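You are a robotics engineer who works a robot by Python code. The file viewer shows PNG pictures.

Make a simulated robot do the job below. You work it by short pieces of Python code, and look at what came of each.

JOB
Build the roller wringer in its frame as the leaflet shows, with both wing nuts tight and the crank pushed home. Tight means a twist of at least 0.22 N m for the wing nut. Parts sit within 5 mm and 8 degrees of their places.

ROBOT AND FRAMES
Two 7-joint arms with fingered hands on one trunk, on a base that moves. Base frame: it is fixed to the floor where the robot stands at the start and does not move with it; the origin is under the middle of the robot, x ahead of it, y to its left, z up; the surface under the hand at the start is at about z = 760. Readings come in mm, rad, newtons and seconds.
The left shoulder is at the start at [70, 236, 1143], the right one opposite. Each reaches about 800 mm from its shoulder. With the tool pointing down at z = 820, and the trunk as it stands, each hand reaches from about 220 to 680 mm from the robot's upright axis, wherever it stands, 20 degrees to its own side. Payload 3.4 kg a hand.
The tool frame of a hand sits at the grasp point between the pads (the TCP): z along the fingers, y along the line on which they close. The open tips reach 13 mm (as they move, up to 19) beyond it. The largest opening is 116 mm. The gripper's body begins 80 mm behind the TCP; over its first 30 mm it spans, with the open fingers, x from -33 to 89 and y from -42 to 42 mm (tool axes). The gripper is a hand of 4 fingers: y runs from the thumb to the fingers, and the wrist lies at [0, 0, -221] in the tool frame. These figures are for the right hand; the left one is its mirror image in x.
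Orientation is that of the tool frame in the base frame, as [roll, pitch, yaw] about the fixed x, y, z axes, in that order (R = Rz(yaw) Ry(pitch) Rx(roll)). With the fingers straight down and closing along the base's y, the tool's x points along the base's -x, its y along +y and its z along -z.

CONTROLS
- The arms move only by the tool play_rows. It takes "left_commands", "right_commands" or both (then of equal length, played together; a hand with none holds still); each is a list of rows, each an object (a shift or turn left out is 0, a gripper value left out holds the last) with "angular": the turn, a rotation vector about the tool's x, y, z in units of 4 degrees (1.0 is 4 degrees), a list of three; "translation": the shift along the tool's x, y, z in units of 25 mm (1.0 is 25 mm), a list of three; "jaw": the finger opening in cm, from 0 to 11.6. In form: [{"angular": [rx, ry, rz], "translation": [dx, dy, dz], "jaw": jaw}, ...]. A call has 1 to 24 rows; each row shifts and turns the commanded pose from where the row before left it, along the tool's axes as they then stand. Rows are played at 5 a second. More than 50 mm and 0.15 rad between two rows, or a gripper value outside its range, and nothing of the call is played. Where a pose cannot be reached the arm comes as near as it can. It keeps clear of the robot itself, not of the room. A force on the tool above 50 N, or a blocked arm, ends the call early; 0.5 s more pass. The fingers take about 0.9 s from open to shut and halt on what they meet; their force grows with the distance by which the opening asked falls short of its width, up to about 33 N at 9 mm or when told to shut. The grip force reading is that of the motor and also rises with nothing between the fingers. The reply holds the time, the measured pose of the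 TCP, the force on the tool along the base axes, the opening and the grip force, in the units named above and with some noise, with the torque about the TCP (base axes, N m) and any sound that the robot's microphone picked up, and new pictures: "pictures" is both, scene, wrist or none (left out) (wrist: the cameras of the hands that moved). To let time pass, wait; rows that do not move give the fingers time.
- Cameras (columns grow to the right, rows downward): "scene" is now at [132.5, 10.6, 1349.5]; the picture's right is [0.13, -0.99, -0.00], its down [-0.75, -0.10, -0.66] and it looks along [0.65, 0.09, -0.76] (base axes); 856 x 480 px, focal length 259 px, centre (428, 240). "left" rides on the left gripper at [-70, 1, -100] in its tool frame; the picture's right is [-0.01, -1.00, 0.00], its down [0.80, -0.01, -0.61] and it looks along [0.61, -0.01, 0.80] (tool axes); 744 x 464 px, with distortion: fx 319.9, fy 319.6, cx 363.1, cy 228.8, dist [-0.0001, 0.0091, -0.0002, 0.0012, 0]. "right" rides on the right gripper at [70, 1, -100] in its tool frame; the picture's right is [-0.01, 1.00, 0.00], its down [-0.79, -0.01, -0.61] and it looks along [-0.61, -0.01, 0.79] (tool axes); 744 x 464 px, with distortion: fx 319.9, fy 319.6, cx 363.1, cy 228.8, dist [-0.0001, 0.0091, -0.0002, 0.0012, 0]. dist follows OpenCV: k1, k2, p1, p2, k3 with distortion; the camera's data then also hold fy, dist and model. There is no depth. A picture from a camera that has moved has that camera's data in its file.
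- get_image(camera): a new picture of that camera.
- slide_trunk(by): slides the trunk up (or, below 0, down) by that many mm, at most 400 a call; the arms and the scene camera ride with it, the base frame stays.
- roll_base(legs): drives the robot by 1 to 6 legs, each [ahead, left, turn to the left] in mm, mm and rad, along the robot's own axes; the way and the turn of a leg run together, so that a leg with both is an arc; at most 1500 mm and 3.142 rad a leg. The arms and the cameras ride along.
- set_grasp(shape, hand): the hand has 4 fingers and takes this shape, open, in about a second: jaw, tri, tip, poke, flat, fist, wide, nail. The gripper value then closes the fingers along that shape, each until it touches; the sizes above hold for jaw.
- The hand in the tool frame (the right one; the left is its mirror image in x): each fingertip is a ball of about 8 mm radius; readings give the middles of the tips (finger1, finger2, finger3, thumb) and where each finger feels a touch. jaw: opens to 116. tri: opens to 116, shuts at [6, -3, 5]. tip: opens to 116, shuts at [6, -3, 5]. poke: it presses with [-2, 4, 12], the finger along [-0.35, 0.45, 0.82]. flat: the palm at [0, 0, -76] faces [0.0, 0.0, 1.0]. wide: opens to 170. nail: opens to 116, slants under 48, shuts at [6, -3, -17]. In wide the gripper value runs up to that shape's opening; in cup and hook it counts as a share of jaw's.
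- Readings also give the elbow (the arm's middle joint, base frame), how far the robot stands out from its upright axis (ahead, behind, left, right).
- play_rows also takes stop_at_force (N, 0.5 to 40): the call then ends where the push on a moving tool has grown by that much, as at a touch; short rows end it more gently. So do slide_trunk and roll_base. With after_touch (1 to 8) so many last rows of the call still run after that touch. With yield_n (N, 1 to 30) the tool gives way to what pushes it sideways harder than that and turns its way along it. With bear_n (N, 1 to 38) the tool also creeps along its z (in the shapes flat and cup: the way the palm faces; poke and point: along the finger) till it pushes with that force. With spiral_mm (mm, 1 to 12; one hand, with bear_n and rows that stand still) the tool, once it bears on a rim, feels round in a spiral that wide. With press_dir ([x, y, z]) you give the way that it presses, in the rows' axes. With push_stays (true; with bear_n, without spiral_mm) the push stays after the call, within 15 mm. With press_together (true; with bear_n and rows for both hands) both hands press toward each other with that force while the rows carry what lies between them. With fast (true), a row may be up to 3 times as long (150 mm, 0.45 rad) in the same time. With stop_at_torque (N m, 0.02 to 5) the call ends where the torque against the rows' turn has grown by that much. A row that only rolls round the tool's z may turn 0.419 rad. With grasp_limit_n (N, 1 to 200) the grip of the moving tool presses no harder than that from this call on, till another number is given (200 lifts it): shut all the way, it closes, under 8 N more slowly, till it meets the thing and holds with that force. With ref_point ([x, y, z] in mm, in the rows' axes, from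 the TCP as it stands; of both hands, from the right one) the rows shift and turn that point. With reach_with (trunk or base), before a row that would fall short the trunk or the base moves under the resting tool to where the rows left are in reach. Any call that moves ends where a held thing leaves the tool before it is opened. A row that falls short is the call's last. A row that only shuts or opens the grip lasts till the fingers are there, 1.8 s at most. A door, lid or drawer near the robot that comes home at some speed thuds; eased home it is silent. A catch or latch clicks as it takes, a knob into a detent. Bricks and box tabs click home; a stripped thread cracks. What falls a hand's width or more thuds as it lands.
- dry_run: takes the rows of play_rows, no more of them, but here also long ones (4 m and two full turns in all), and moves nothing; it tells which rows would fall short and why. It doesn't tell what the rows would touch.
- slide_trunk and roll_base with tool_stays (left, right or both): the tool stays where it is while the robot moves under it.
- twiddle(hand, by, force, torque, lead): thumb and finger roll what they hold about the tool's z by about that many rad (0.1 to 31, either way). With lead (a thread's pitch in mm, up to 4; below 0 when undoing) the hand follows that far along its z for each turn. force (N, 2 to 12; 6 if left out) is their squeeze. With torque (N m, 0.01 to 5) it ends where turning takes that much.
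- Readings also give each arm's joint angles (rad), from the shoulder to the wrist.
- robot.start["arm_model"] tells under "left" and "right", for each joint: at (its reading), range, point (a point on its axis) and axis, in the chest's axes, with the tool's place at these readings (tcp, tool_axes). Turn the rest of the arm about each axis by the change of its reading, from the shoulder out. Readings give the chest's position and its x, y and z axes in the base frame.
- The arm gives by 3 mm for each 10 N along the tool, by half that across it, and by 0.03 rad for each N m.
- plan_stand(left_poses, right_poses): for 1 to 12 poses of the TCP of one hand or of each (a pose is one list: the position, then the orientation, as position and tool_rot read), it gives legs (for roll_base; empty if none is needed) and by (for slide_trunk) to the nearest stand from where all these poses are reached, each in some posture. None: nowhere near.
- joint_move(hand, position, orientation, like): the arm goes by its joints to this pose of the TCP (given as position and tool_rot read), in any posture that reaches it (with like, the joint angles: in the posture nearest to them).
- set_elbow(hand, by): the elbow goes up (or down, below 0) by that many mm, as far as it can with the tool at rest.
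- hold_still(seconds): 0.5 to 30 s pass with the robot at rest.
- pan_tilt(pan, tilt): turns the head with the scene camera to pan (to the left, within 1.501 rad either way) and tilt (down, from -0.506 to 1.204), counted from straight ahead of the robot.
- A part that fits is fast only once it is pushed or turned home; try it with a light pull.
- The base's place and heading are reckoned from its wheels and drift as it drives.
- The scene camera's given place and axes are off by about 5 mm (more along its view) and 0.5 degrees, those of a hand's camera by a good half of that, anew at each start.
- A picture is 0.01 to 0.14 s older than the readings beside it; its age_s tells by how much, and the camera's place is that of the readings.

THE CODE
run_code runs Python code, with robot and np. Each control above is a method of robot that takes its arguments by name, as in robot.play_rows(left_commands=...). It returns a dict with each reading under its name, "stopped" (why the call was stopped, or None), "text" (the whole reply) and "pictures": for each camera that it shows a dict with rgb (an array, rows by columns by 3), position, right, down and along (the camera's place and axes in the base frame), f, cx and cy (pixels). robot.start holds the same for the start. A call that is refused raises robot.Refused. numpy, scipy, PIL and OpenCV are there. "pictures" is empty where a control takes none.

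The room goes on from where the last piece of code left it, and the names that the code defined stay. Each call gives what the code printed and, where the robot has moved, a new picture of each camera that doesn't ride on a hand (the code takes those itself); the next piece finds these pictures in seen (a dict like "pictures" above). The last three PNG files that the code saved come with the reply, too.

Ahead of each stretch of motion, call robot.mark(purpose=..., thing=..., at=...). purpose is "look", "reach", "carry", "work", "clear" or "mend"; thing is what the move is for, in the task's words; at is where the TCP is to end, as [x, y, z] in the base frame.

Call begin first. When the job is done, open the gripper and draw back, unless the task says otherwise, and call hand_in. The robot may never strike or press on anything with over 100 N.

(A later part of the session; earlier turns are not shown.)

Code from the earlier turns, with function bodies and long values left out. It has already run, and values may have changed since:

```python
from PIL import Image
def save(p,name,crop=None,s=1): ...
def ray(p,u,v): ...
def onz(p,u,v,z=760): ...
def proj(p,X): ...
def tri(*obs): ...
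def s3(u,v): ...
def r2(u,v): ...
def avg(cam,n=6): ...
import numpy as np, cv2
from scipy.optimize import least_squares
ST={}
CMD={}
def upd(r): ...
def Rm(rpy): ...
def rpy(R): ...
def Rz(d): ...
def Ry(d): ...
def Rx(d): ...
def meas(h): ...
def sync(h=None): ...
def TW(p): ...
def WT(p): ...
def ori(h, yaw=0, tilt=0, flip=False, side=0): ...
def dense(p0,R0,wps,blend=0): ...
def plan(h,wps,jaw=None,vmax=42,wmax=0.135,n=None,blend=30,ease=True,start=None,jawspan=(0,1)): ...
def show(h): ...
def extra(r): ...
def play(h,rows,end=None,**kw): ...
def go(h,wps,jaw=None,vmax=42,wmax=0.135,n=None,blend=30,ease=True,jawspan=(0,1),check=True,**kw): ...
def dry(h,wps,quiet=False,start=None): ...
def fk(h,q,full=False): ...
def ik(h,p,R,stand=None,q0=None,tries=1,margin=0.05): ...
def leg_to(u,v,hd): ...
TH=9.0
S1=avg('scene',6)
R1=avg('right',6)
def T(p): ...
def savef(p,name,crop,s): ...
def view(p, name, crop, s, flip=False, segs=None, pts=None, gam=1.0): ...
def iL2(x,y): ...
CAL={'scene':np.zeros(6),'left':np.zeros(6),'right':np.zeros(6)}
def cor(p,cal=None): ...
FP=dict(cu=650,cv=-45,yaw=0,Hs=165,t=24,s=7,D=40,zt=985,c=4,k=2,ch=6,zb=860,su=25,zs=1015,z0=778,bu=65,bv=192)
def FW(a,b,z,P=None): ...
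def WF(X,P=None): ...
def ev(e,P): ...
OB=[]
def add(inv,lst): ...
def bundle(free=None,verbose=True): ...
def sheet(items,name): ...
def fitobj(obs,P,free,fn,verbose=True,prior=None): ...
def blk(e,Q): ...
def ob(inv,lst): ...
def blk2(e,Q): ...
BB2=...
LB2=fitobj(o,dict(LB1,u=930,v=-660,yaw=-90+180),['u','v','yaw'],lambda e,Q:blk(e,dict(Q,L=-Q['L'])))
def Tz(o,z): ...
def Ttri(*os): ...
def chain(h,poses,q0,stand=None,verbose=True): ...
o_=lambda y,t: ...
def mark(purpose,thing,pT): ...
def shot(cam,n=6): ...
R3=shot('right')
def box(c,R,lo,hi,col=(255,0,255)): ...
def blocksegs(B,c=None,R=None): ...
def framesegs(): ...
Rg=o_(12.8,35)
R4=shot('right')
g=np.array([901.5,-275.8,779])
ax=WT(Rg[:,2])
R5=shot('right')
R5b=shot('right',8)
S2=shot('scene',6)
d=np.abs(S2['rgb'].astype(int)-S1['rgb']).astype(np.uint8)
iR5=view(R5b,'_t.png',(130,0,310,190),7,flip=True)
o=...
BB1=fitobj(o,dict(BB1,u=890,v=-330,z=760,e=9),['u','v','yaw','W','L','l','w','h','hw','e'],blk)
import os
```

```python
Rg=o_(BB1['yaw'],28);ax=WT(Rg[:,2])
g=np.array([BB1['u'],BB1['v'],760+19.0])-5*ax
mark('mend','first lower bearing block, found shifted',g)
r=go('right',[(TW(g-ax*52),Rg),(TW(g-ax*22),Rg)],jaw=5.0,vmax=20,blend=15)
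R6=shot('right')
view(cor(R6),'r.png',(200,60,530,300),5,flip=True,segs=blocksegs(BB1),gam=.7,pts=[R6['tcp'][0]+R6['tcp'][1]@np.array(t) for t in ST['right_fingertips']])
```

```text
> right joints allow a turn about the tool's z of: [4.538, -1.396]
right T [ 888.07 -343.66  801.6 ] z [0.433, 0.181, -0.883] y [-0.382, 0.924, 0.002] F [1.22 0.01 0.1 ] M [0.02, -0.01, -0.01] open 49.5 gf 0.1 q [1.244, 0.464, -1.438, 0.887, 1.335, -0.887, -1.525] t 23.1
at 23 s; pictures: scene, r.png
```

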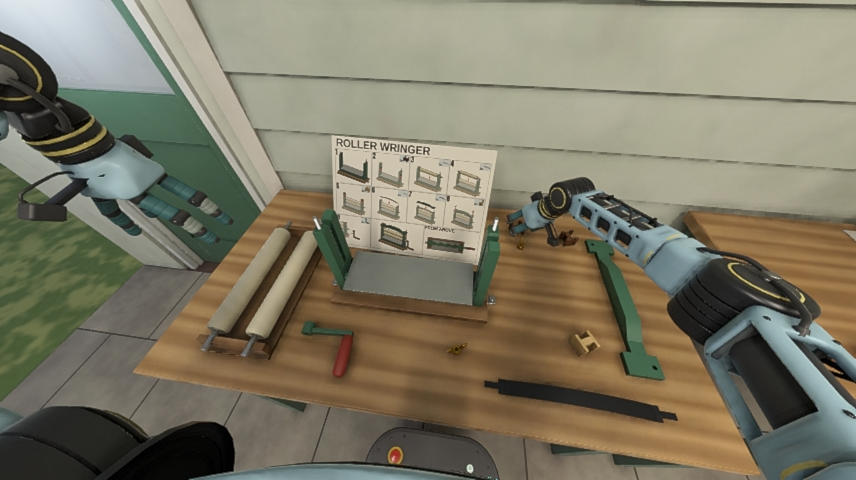

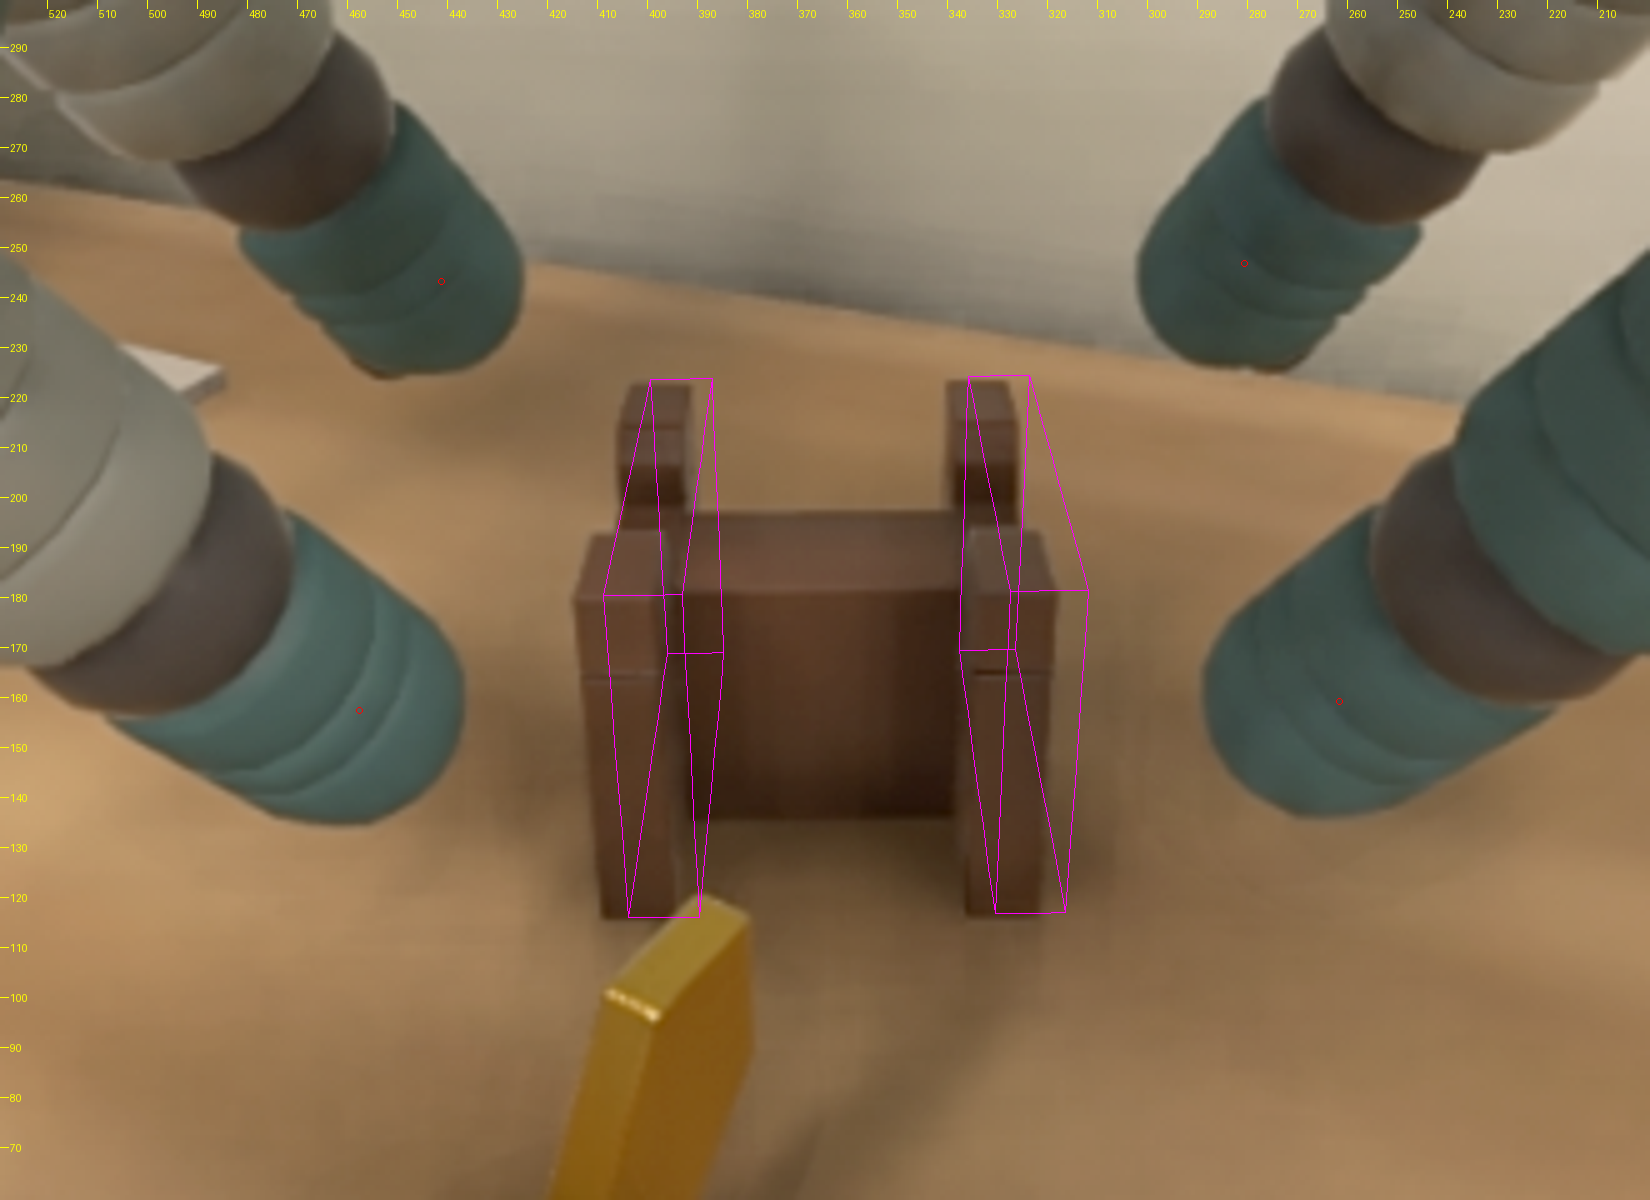

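```python
iR6=view(R6,'_t.png',(200,60,530,300),5,flip=True);os.remove('_t.png')
oB1=o+ob(iR6,[(601,918,'-W,L,0'),(675,918,'-W,l,0'),(965,915,'-W,-l,0'),(1040,914,'-W,-L,0'),(573,598,'-W,L,h'),(972,591,'-W,-l,h'),(1057,589,'-W,-L,h'),(581,679,'-W,L,hw'),(1053,674,'-W,-L,hw'),(630,385,'W,L,h'),(692,385,'W,l,h'),(946,381,'W,-l,h'),(1008,381,'W,-L,h'),(592,535,'-e,L,h'),(1040,527,'-e,-L,h')])
# fingertip silhouettes: (picture, u, v, ball centre in tool axes)
y6=49.5/2+8
TIPS=[]
def tips(inv,lst,c):
    for x,y in lst: TIPS.append(inv(x,y)+(np.array(c,float),))
tips(iR6,[(464,695),(450,755),(410,805),(345,825),(447,635)],(19,y6,5))
tips(iR6,[(1202,690),(1215,750),(1255,797),(1320,817),(1222,628)],(19,-y6,5))
tips(iR6,[(524,275),(512,325),(470,365),(510,222)],(-19,y6,5))
tips(iR6,[(1137,272),(1148,320),(1195,360),(1152,218)],(-19,-y6,5))
OBJ={'B1':(BB1,['u','v','z','yaw','W','L','l','w','h','hw','e'],oB1,blk)}
def bundle2(objs,frame=True,verbose=True,zprior=True):
    keys=list(FP) if frame else []; cams=list(CAL)
    ok=[(n,k) for n in objs for k in OBJ[n][1]]
    def unpack(x):
        P=dict(FP);P.update(zip(keys,x[:len(keys)]));i=len(keys)
        cal={c:x[i+6*j:i+6*j+6] for j,c in enumerate(cams)};i+=18
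        Q={n:dict(OBJ[n][0]) for n in objs}
        for (n,k),v in zip(ok,x[i:]): Q[n][k]=v
        return P,cal,Q,x[-1]
    def f(x):
        P,cal,Q,rb=unpack(x);r=[];cache={}
        def C(p):
            if id(p) not in cache: cache[id(p)]=cor(p,cal)
            return cache[id(p)]
        for p,u,v,e in OB: r+=list((proj(C(p),ev(e,P))[0]-[u,v])/0.6)
        for n in objs:
            for p,u,v,e in OBJ[n][2]: r+=list((proj(C(p),OBJ[n][3](e,Q[n]))[0]-[u,v])/1.0)
            if 'z' in OBJ[n][1]: r.append((Q[n]['z']-760)/1.0)
        for p,u,v,c in TIPS:
            o_,d=ray(C(p),u,v);X=p['tcp'][0]+p['tcp'][1]@c-o_
            r.append((np.linalg.norm(X-(X@d)*d)-rb)/0.4)
        r.append((rb-8)/.5)
        for c in cams:
            k=1 if c=='scene' else .55
            r+=list(cal[c]/(k*np.array([3,3,5,.35,.35,.35])))
        return np.array(r)
    s=least_squares(f,np.r_[[FP[k] for k in keys],np.concatenate([CAL[c] for c in cams]),[OBJ[n][0][k] for n,k in ok],8],loss='soft_l1',f_scale=2)
    P,cal,Q,rb=unpack(s.x);FP.update(P);CAL.update(cal)
    for n in objs: OBJ[n][0].update(Q[n]);print(n,{k:round(float(v),2) for k,v in Q[n].items()})
    print({k:round(float(v),2) for k,v in FP.items()});print({c:np.round(CAL[c],2).tolist() for c in CAL},'rb',rb,'rms',np.sqrt((s.fun**2).mean()))
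    return s
s=bundle2(['B1']);print(s.fun[-19-len(TIPS):-19])
```

```text
B1 {'u': 896.64, 'v': -338.8, 'z': 762.6, 'yaw': 22.1, 'W': 17.38, 'L': 17.08, 'l': 11.46, 'w': 6.13, 'h': 29.91, 'hw': 23.15, 'e': 8.79}
{'cu': 655.2, 'cv': -51.51, 'yaw': -0.48, 'Hs': 163.75, 't': 21.38, 's': 6.98, 'D': 31.64, 'zt': 993.11, 'c': 3.68, 'k': 1.93, 'ch': 4.84, 'zb': 862.38, 'su': 21.09, 'zs': 1020.67, 'z0': 779.89, 'bu': 64.63, 'bv': 187.76}
{'scene': [-0.36, -0.64, -1.29, -0.2, 0.19, 0.38], 'left': [-1.66, 1.97, 0.57, -0.17, 0.02, -0.34], 'right': [-0.12, -0.57, 4.87, -0.01, 0.03, 0.06]} rb 7.666959103507072 rms 0.6336352069855318
[-0.59 -0.85 -0.17 -0.28  0.36 -0.09  0.33  0.79  0.49 -0.03 -0.28 -0.13  0.41  0.68 -0.97 -0.21  0.48 -0.51]
at 23 s; pictures: none, as the robot has not moved
```

```python
BB1['z']=761
fitobj([x for x in oB1 if x[0] is R6],BB1,['u','v','yaw','W','L','l','h','hw','e'],blk)
def fix(h):  # commanded minus measured, small steady offset
    return CMD[h][0]-meas(h)[0]
print('offset',WT(fix('right')))
g=np.array([BB1['u'],BB1['v'],761+18.3])-5*ax
r=go('right',[(TW(g)+fix('right'),Rg)],vmax=10)
r=upd(robot.play_rows(right_commands=[{'jaw':2.7},{},{}],grasp_limit_n=20));extra(r);show('right');print(ST['right_fingertips'])
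R7=shot('right')
view(cor(R7),'r.png',(200,60,530,300),5,flip=True,segs=blocksegs(BB1),gam=.7)
```

```text
{'u': 898.11, 'v': -338.18, 'z': 761, 'yaw': 21.99, 'W': 17.34, 'L': 17.36, 'l': 11.51, 'w': np.float64(6.13), 'h': 30.49, 'hw': 23.25, 'e': 8.61} rms 0.28 max 0.73
offset [0.46 0.16 1.24]
  > right joints allow a turn about the tool's z of: [4.712, -1.396]
right T [ 897.81 -338.42  784.8 ] z [0.433, 0.18, -0.883] y [-0.381, 0.924, 0.001] F [ 0.22 -0.54  0.  ] M [0.0, 0.01, -0.01] open 49.5 gf 0.0 q [1.222, 0.377, -1.422, 0.737, 1.354, -0.853, -1.604] t 24.5
  > right_touch: [[18.4, 17.7, 3.7], [-18.2, 18.0, 4.1], [-19.0, -17.6, 3.9], [17.0, -18.5, 4.1]]
  > right joints allow a turn about the tool's z of: [4.712, -1.396]
right T [ 897.37 -338.04  784.7 ] z [0.433, 0.18, -0.883] y [-0.381, 0.924, 0.001] F [-0.19 -0.58  0.1 ] M [-0.02, 0.0, 0.0] open 34.2 gf 14.4 q [1.222, 0.379, -1.422, 0.744, 1.353, -0.853, -1.599] t 26.0
[[19.5, 21.8, 3.8], [-19.7, 23.5, 3.9], [-18.7, -23.6, 4.3], [18.7, -24.0, 3.4]]
at 26 s; pictures: scene, r.png
```

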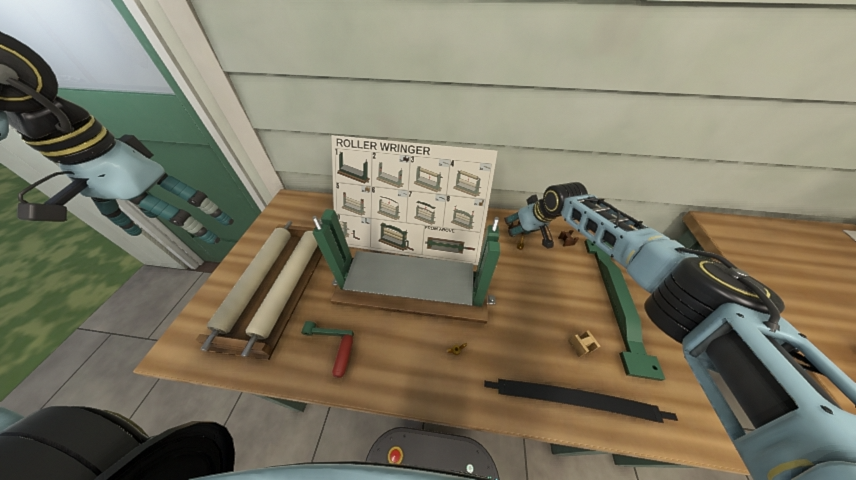

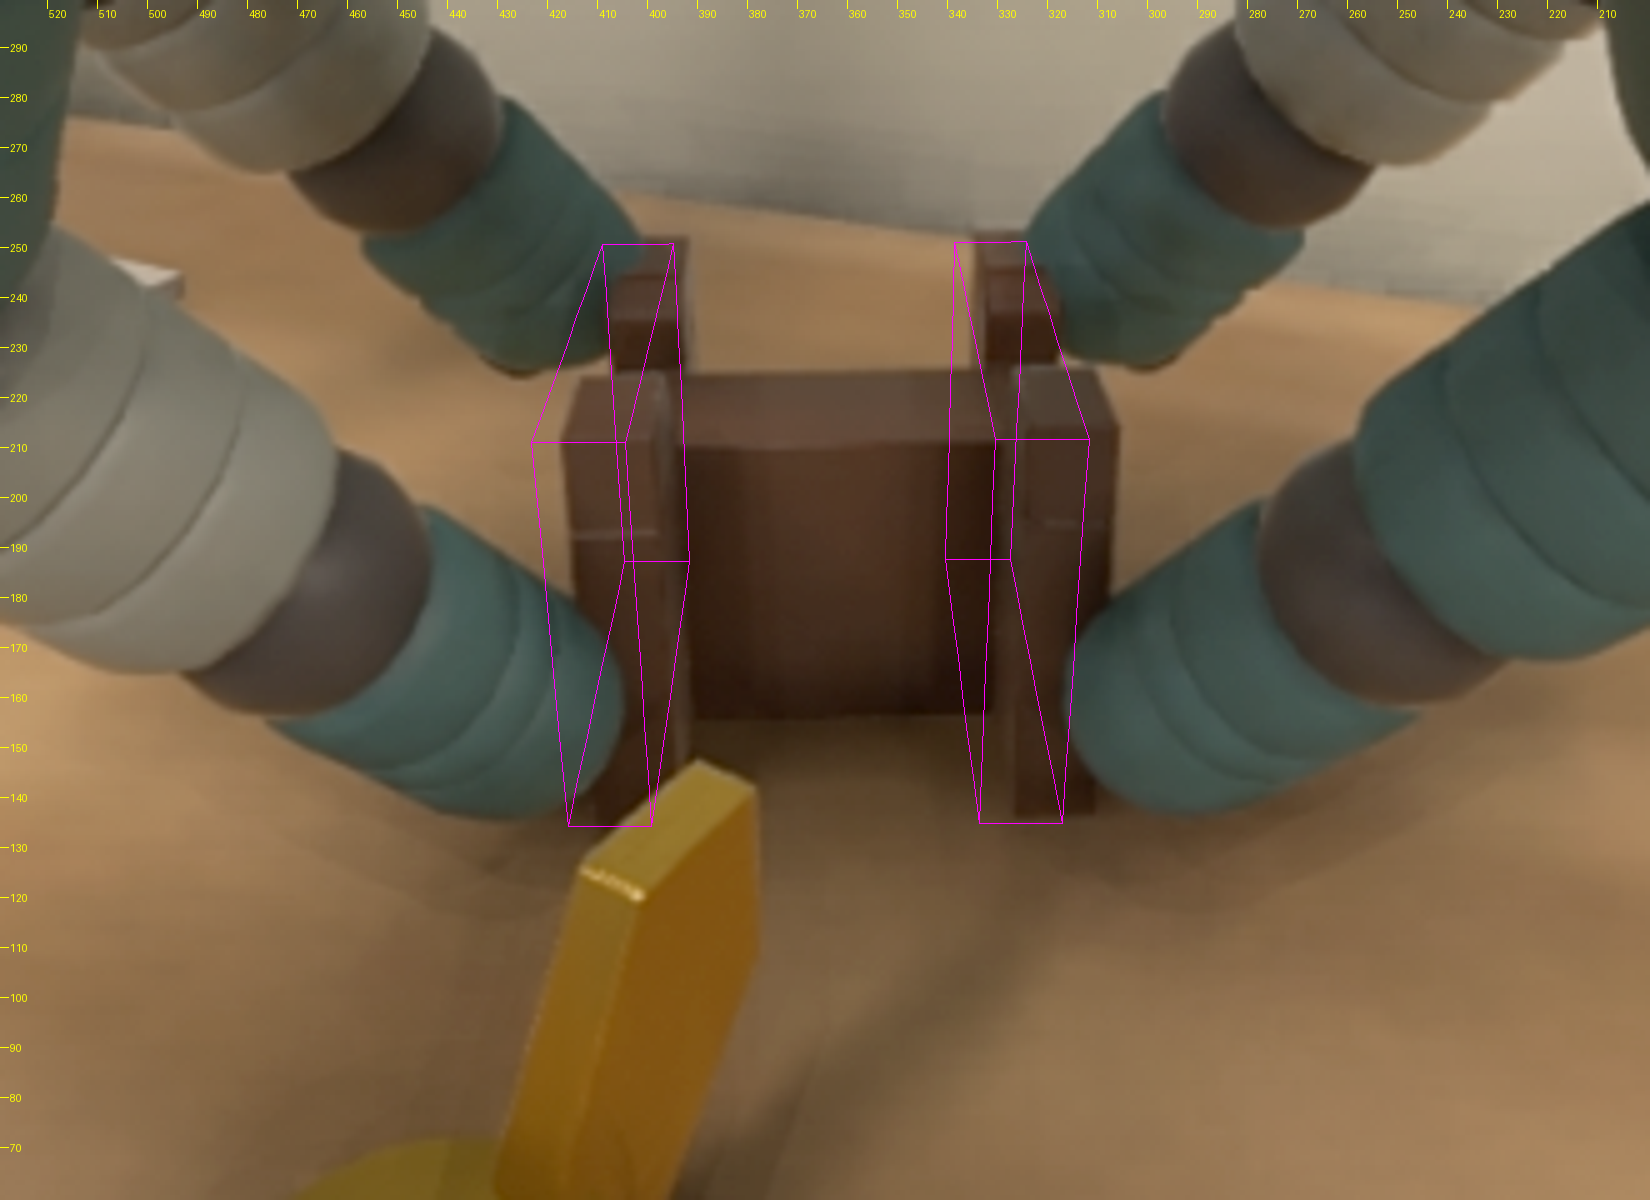

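```python
p,R=meas('right')
# block's pose in the hand
cB=TW([BB1['u'],BB1['v'],761]);hb=R.T@(cB-p);hb[1]=0;print(hb)
Rs=o_(FP['yaw'],28)
def over(side,zbot,hb,R): return FW(0,side*FP['Hs'],zbot)-R@hb
tg=over(-1,1030,hb,Rs)
mark('carry','first lower bearing block to the right slot',WT(over(-1,905,hb,Rs)))
r=go('right',[(p+[0,0,70],Rg),(TW([760,-320,1000]),o_(10,28)),(tg+TW([10,-55,12]),Rs),(tg,Rs)],blend=45,vmax=38)
R8=shot('right')
p,R=meas('right');Rb=R@(Rs.T@Rz(TH+FP['yaw']))
iR8=view(cor(R8),'r.png',(220,0,510,280),5,flip=True,segs=blocksegs(BB1,p+R@hb,Rb)+framesegs(),gam=.7)
```

```text
[10.55  0.   21.23]
  > right joints allow a turn about the tool's z of: [4.887, -1.92]
  > stopped in row 7 (right hand): the held thing left the tool; the commanded pose is now the measured one
right T [ 841.49 -330.91  916.3 ] z [0.454, 0.137, -0.88] y [-0.292, 0.956, -0.001] F [ 0.84 -0.44  0.3 ] M [-0.01, -0.01, 0.0] open 26.9 gf 0.0 q [1.407, 0.705, -1.424, 1.433, 1.22, -1.143, -1.101] t 27.8
at 28 s; pictures: scene, r.png
```

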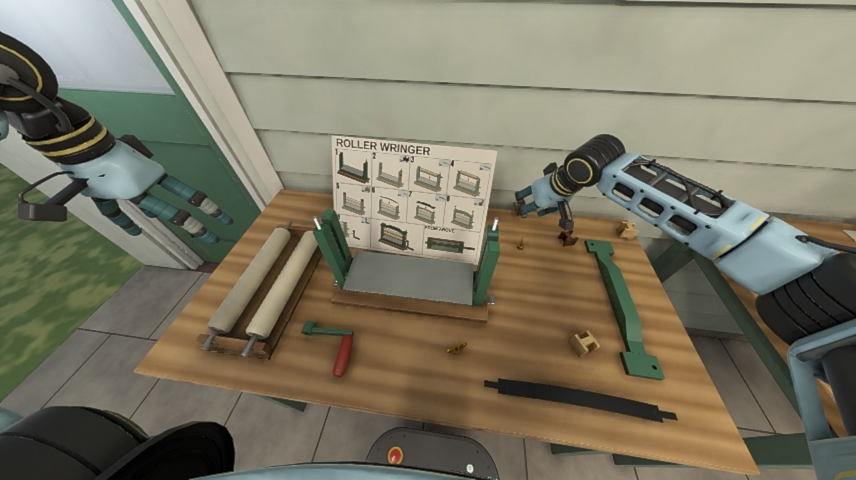

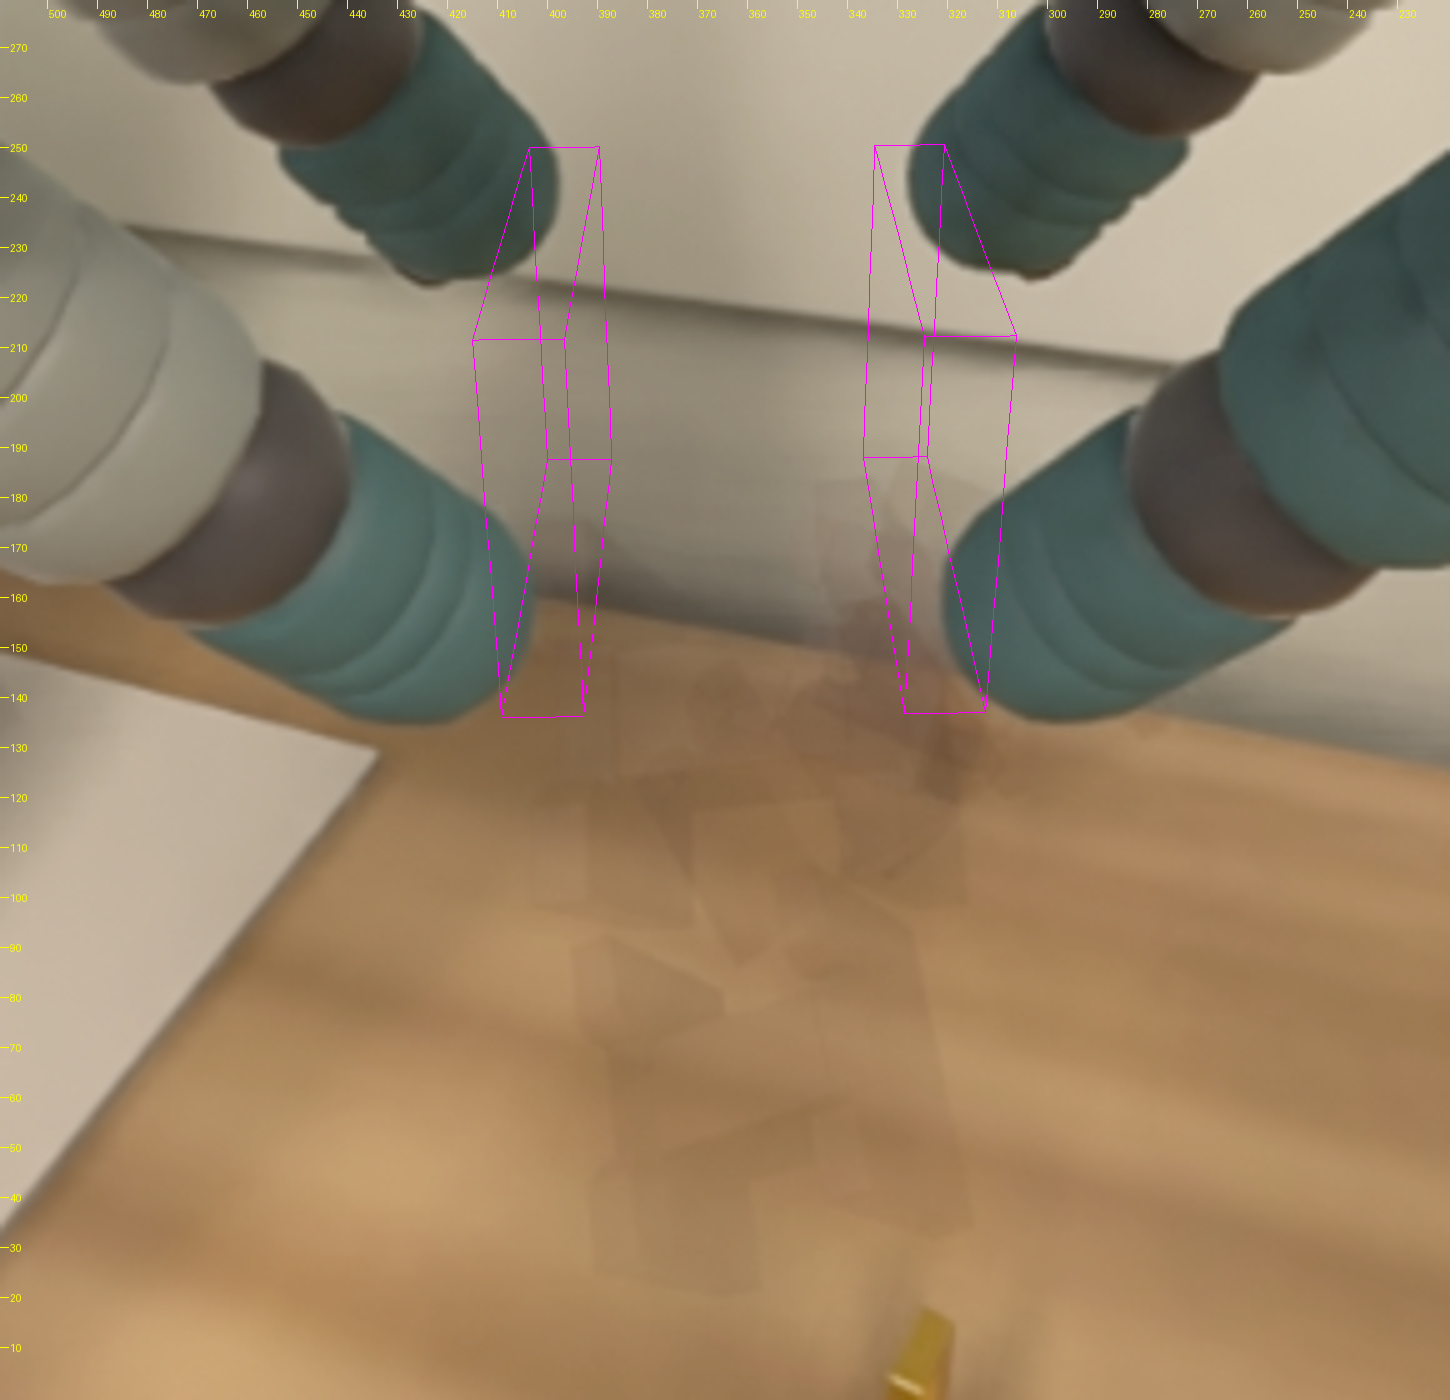

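```python
R9=shot('right');S3=shot('scene')
iR9=view(R9,'r.png',(220,30,480,230),6,flip=True,gam=.7)
view(S3,'a.png',(470,170,660,270),8,gam=.8)
```

```text
at 28 s; pictures: r.png, a.png
```

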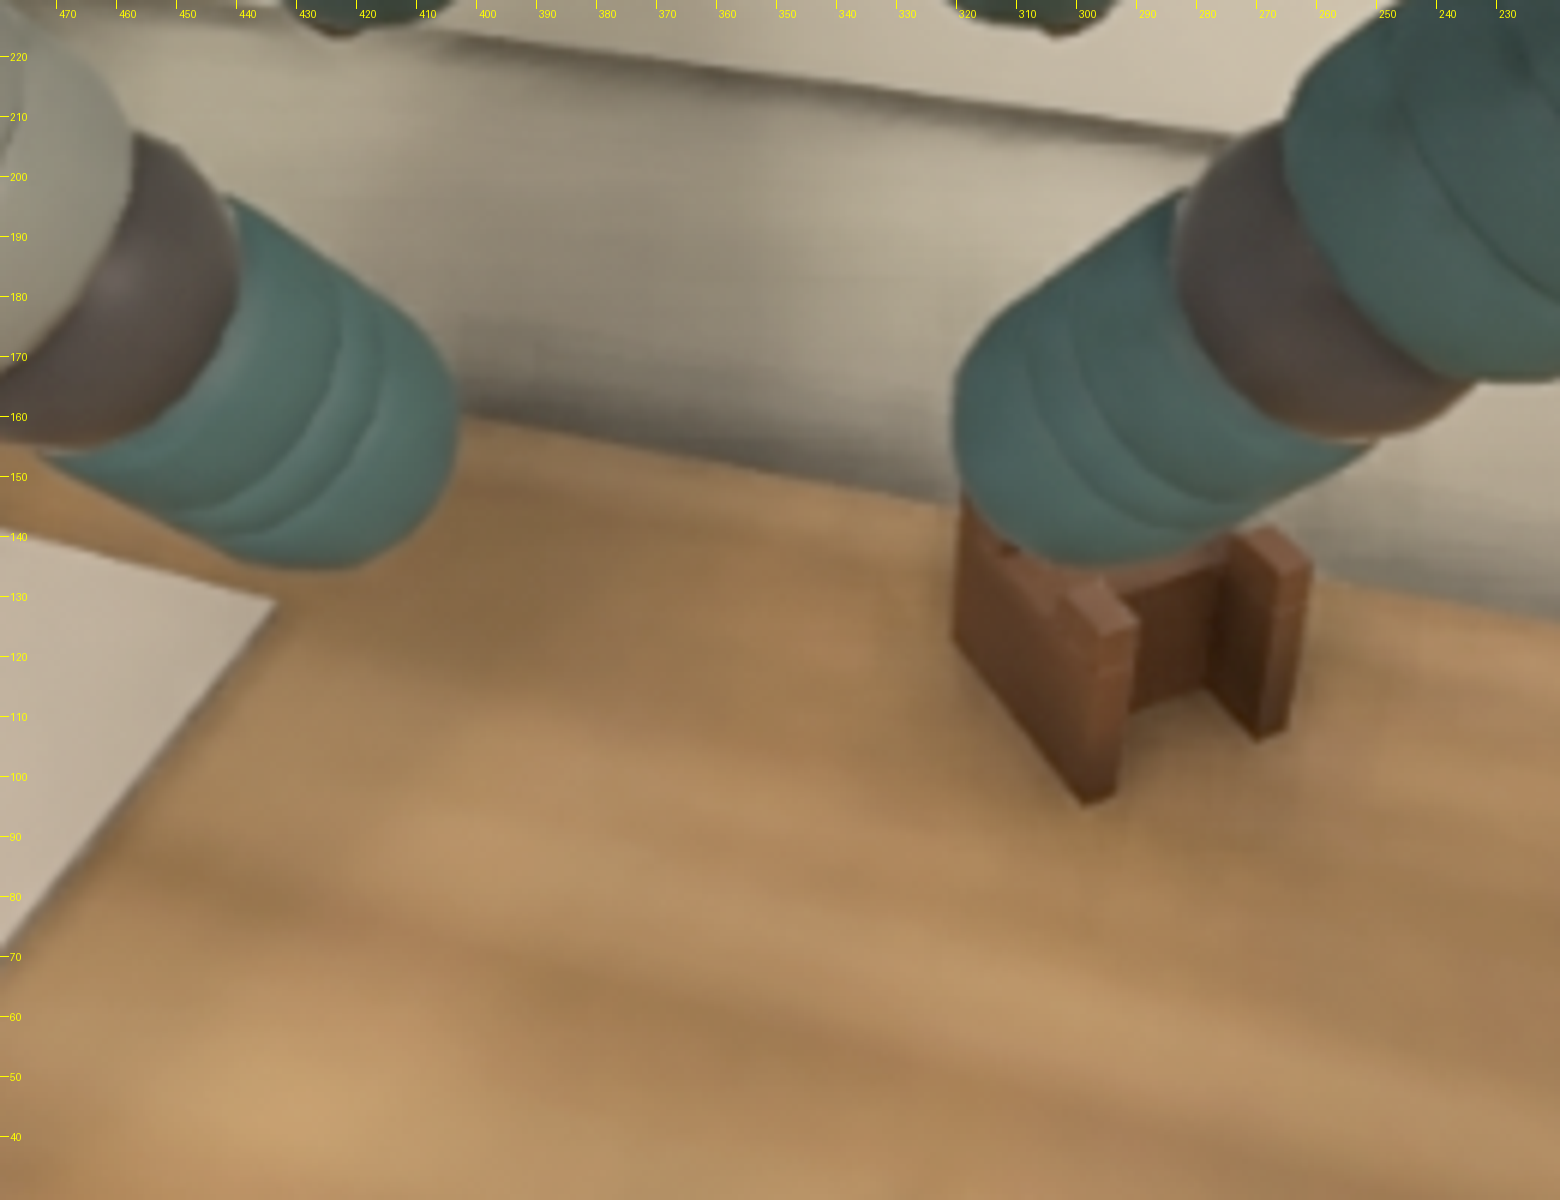

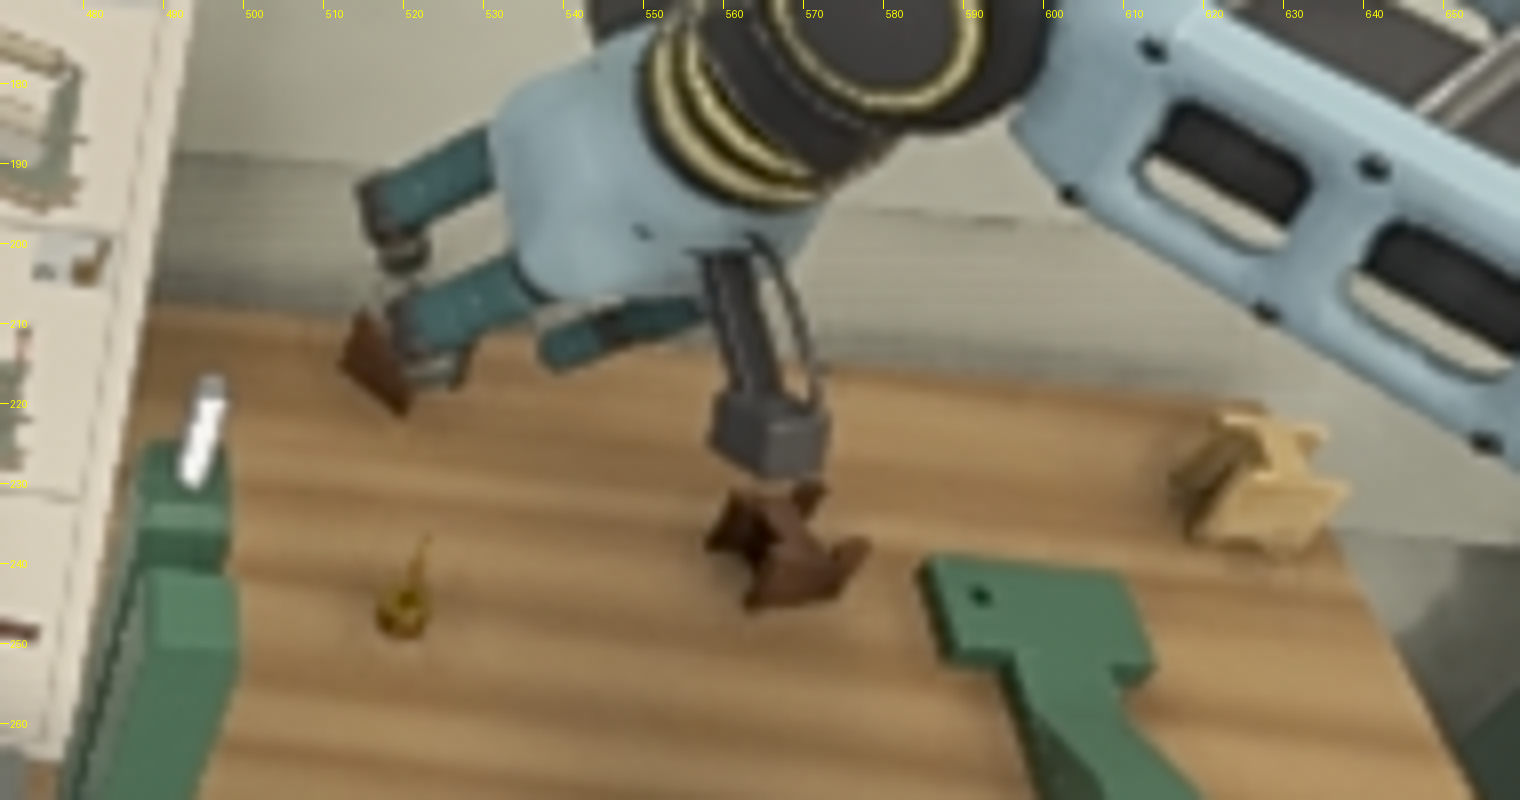

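```python
o=ob(iR9,[(1085,807,'-W,L,0'),(1115,795,'-W,l,0'),(1258,743,'-W,-l,0'),(1287,731,'-W,-L,0'),(952,640,'W,L,0'),(1105,637,'-W,L,h'),(1137,622,'-W,l,h'),(1283,575,'-W,-l,h'),(1312,562,'-W,-L,h'),(1208,688,'-w,-l,0')])
BB1.update(u=965,v=-360,yaw=35,z=760.5,W=17.6,L=17.4,l=11.6,h=30.6,w=6.3)
fitobj(o,BB1,['u','v','yaw'],blk)
print('table back edge',Tz(iR9(470,413),760),Tz(iR9(1540,617),760))
def pinch(B,yaw,tilt,hz=16,xp=19):
    R=o_(yaw,tilt); return np.array([B['u'],B['v'],760.5+hz])-WT(R@np.array([xp,0,4.])),R
q=np.array(ST['right_joint angles'])
for st in[(225,-250,40,1143),(235,-270,42,1143),(240,-290,45,1143)]:
    print(st)
    g1,R1_=pinch(BB1,BB1['yaw'],42);g2,R2_=pinch(BB2,BB2['yaw'],35)
    chain('right',[('b1',g1,R1_),('mid',[760,-320,1030],o_(10,42)),('RS',[665,-215,1050],o_(0,42)),('RSlow',[660,-215,897],o_(0,60)),('b2',g2,R2_),('LS',[665,112,1050],o_(0,35)),('LSlow',[660,112,897],o_(0,60)),('l2',*pinch(LB2,-92,20,20))],q,st)
```

```text
{'u': 965.52, 'v': -357.36, 'z': 760.5, 'yaw': 39.85, 'W': 17.6, 'L': 17.4, 'l': 11.6, 'w': 6.3, 'h': 30.6, 'hw': 23.25, 'e': 8.61} rms 0.32 max 0.71
table back edge [1001.61 -239.03  760.  ] [ 999.11 -419.65  760.  ]
(225, -250, 40, 1143)
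b1         err 0.0 [ 1.03  1.5  -1.6   1.43  1.83 -0.28 -1.84] elbow [ 634. -569. 1118.]
mid        err 37.6 [ 2.43  1.85 -2.06  2.48  1.1  -1.69 -0.49] elbow [ 584. -609. 1096.]
RS         err 28.9 [ 2.9   0.65 -2.46  2.48  1.7  -1.38  0.53] elbow [ 584. -454. 1360.]
RSlow      err 16.2 [ 1.97  0.25 -2.54  2.48  0.93 -1.81  1.44] elbow [ 658. -261. 1228.]
b2         err 0.0 [ 1.91  1.35 -2.54  1.55  1.15 -1.33  0.78] elbow [ 658. -539. 1147.]
LS         err 0.0 [ 2.01 -0.09 -1.9   1.13  1.54 -1.61  0.26] elbow [ 585. -189. 1250.]
LSlow      err 0.0 [ 1.71 -0.34 -2.25  1.12  1.15 -1.58  0.68] elbow [ 547. -140. 1160.]
l2         err 0.0 [ 1.39  1.34 -2.15  0.6   1.83 -1.11  0.03] elbow [ 659. -535. 1112.]
(235, -270, 42, 1143)
b1         err 0.0 [ 1.1   1.55 -1.69  1.51  1.62 -0.25 -1.6 ] elbow [ 647. -583. 1125.]
mid        err 46.0 [ 0.51  2.24 -0.38  2.48  1.44 -1.05 -0.2 ] elbow [ 550. -602. 1297.]
RS         err 24.7 [-0.8   2.26  1.2   2.48  1.52 -1.83  0.62] elbow [ 682. -447. 1272.]
RSlow      err 55.0 [-1.12  2.54  0.7   2.48  0.84 -1.77  1.09] elbow [ 702. -357. 1226.]
b2         err 0.0 [-1.06  1.78  0.41  1.62  1.16 -1.34  0.85] elbow [ 674. -548. 1154.]
LS         err 149.2 [-1.12  2.54  1.37  1.91  1.35 -1.46  0.38] elbow [ 695. -352. 1243.]
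LSlow      err 210.7 [-1.12  2.54  1.01  2.14  0.86 -1.37  0.66] elbow [ 698. -353. 1233.]
l2         err 0.0 [-0.07  1.27  0.09  0.84  0.97 -1.41  0.1 ] elbow [ 635. -579. 1062.]
(240, -290, 45, 1143)
b1         err 0.0 [ 1.12  1.61 -1.74  1.57  1.43 -0.23 -1.38] elbow [ 659. -593. 1131.]
mid        err 52.0 [ 2.94  1.87 -2.51  2.48  1.05 -1.9  -0.4 ] elbow [ 650. -591. 1077.]
RS         err 21.3 [ 2.94  0.52 -2.46  2.48  1.79 -1.33  0.63] elbow [ 590. -444. 1380.]
RSlow      err 4.3 [ 2.09  0.07 -2.54  2.48  1.15 -1.67  1.57] elbow [ 633. -236. 1260.]
b2         err 0.0 [ 1.96  1.49 -2.54  1.68  1.08 -1.43  0.86] elbow [ 678. -569. 1137.]
LS         err 0.0 [ 1.96 -0.13 -1.89  0.99  1.51 -1.65  0.24] elbow [ 588. -189. 1238.]
LSlow      err 0.0 [ 1.65 -0.37 -2.26  0.96  1.16 -1.6   0.63] elbow [ 545. -149. 1144.]
l2         err 0.0 [ 1.66  1.62 -2.23  0.98  1.53 -1.17  0.26] elbow [ 656. -596. 1127.]
at 28 s; pictures: none, as the robot has not moved
```

```python
def f25(p,x,y): return (p,743-((x+.5)/2.5-.5),463-((y+.5)/2.5-.5))
def onu(o,u):
    p,a,b=o;O,d=ray(cor(p),a,b);O=WT(O);d=WT(d);return O+d*(u-O[0])/d[0]
cands={'R1a':(R1,*r2(800,571)),'R1b':(R1,*r2(800,702)),'R3a':f25(R3,1000,763),'R3b':f25(R3,1000,512),'R3c':f25(R3,1000,190),'R4a':f25(R4,950,662),'R4b':f25(R4,950,300),'R5a':f25(R5,950,436)}
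for k,o_b in cands.items(): print(k,[round(onu(o_b,u)[2],1) for u in(1000,1010,1020,1030,1040)])
def pinch2(u,v,z,yaw,tilt,xp=-19):
    R=o_(yaw,tilt); return np.array([u,v,z])-WT(R@np.array([xp,0,4.])),R
PS={'b1':pinch2(965.5,-357,779,40,14),'b2':pinch2(878,-484,779,-74,14),'RSt':pinch2(654,-215,1050,0,14),'RSm':pinch2(654,-215,950,0,22),'RSl':pinch2(654,-215,881,0,42),'LSt':pinch2(657,112,1050,0,14),'LSm':pinch2(657,112,950,0,30),'LSl':pinch2(657,112,881,0,42),'l2':pinch2(930,-665,788,-92,20)}
res=[]
for u in(210,225,240):
  for v in range(-320,-179,20):
    if np.hypot(640-u,-70-v)<445: continue
    for hd in range(20,56,5):
      for z in(1100,1143,1180):
        c=np.array([u,v,z]);sh=c+Rz(hd)@np.array([67.5,-236,0]);m=1e9
        for k,(p,R) in PS.items():
            w=p+WT(R@np.array([0,0,-221.]));d=np.linalg.norm(w-sh);rel=Rz(-hd)@(w-c)
            m=min(m,572-d,d-195)
            if k[:2]=='LS': m=min(m,125-rel[1])
        res.append((round(m,1),u,v,hd,z))
res.sort(reverse=True);print(res[:12])
```

```text
R1a [np.float64(844.4), np.float64(835.3), np.float64(826.1), np.float64(816.9), np.float64(807.7)]
R1b [np.float64(990.0), np.float64(983.9), np.float64(977.7), np.float64(971.5), np.float64(965.3)]
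R3a [np.float64(835.5), np.float64(828.9), np.float64(822.4), np.float64(815.8), np.float64(809.2)]
R3b [np.float64(981.8), np.float64(979.0), np.float64(976.2), np.float64(973.5), np.float64(970.7)]
R3c [np.float64(1126.9), np.float64(1127.9), np.float64(1128.9), np.float64(1129.9), np.float64(1130.9)]
R4a [np.float64(834.5), np.float64(830.1), np.float64(825.8), np.float64(821.4), np.float64(817.1)]
R4b [np.float64(977.2), np.float64(977.6), np.float64(977.9), np.float64(978.3), np.float64(978.7)]
R5a [np.float64(831.4), np.float64(830.2), np.float64(828.9), np.float64(827.7), np.float64(826.4)]
[(np.float64(23.7), 210, -300, 50, 1143), (np.float64(21.0), 225, -280, 45, 1143), (np.float64(20.5), 210, -320, 55, 1143), (np.float64(20.0), 240, -320, 50, 1180), (np.float64(19.5), 210, -320, 55, 1180), (np.float64(18.6), 225, -300, 50, 1180), (np.float64(17.0), 225, -280, 45, 1180), (np.float64(16.9), 225, -300, 50, 1143), (np.float64(16.8), 225, -320, 50, 1180), (np.float64(15.3), 240, -280, 45, 1180), (np.float64(15.2), 225, -300, 45, 1180), (np.float64(15.0), 225, -320, 55, 1180)]
at 28 s; pictures: none, as the robot has not moved
```

```python
mark('mend','first lower bearing block, fallen back on the table',PS['b1'][0])
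lg=leg_to(220,-290,47);print(lg)
r=upd(robot.roll_base(legs=[lg],tool_stays='right'));extra(r);print(r['stopped'],ST['robot x, y, heading'],WT(ST['chest position']));sync();show('right');show('left')
R10=shot('right');S4=shot('scene')
view(cor(R10),'r.png',(220,30,480,230),6,flip=True,gam=.7,segs=blocksegs(BB1))
view(cor(S4),'a.png',(300,100,856,480),3,segs=framesegs())
```

```text
[-35.93990788714914, -142.57769169638658, 0.8153843811168245]
None [255.9, -253.9, 0.949] [ 217.57 -290.92 1141.8 ]
right T [ 838.57 -344.93  916.9 ] z [0.459, 0.122, -0.88] y [-0.271, 0.963, -0.008] F [-0.1   0.02  0.1 ] M [0.01, 0.01, 0.02] open 27.9 gf 0.0 q [1.293, 1.894, -1.445, 2.241, 1.129, -1.117, -0.567] t 35.5
left T [ 160.98  277.43 1058.7 ] z [0.061, 0.061, -0.996] y [0.712, -0.703, 0.001] F [ 2.38  0.33 -0.4 ] M [0.01, -0.04, 0.02] open 115.9 gf 0.0 q [2.574, 1.637, -2.087, 1.963, -1.463, 1.96, 1.93] t 35.5
at 36 s; pictures: scene, r.png, a.png
```

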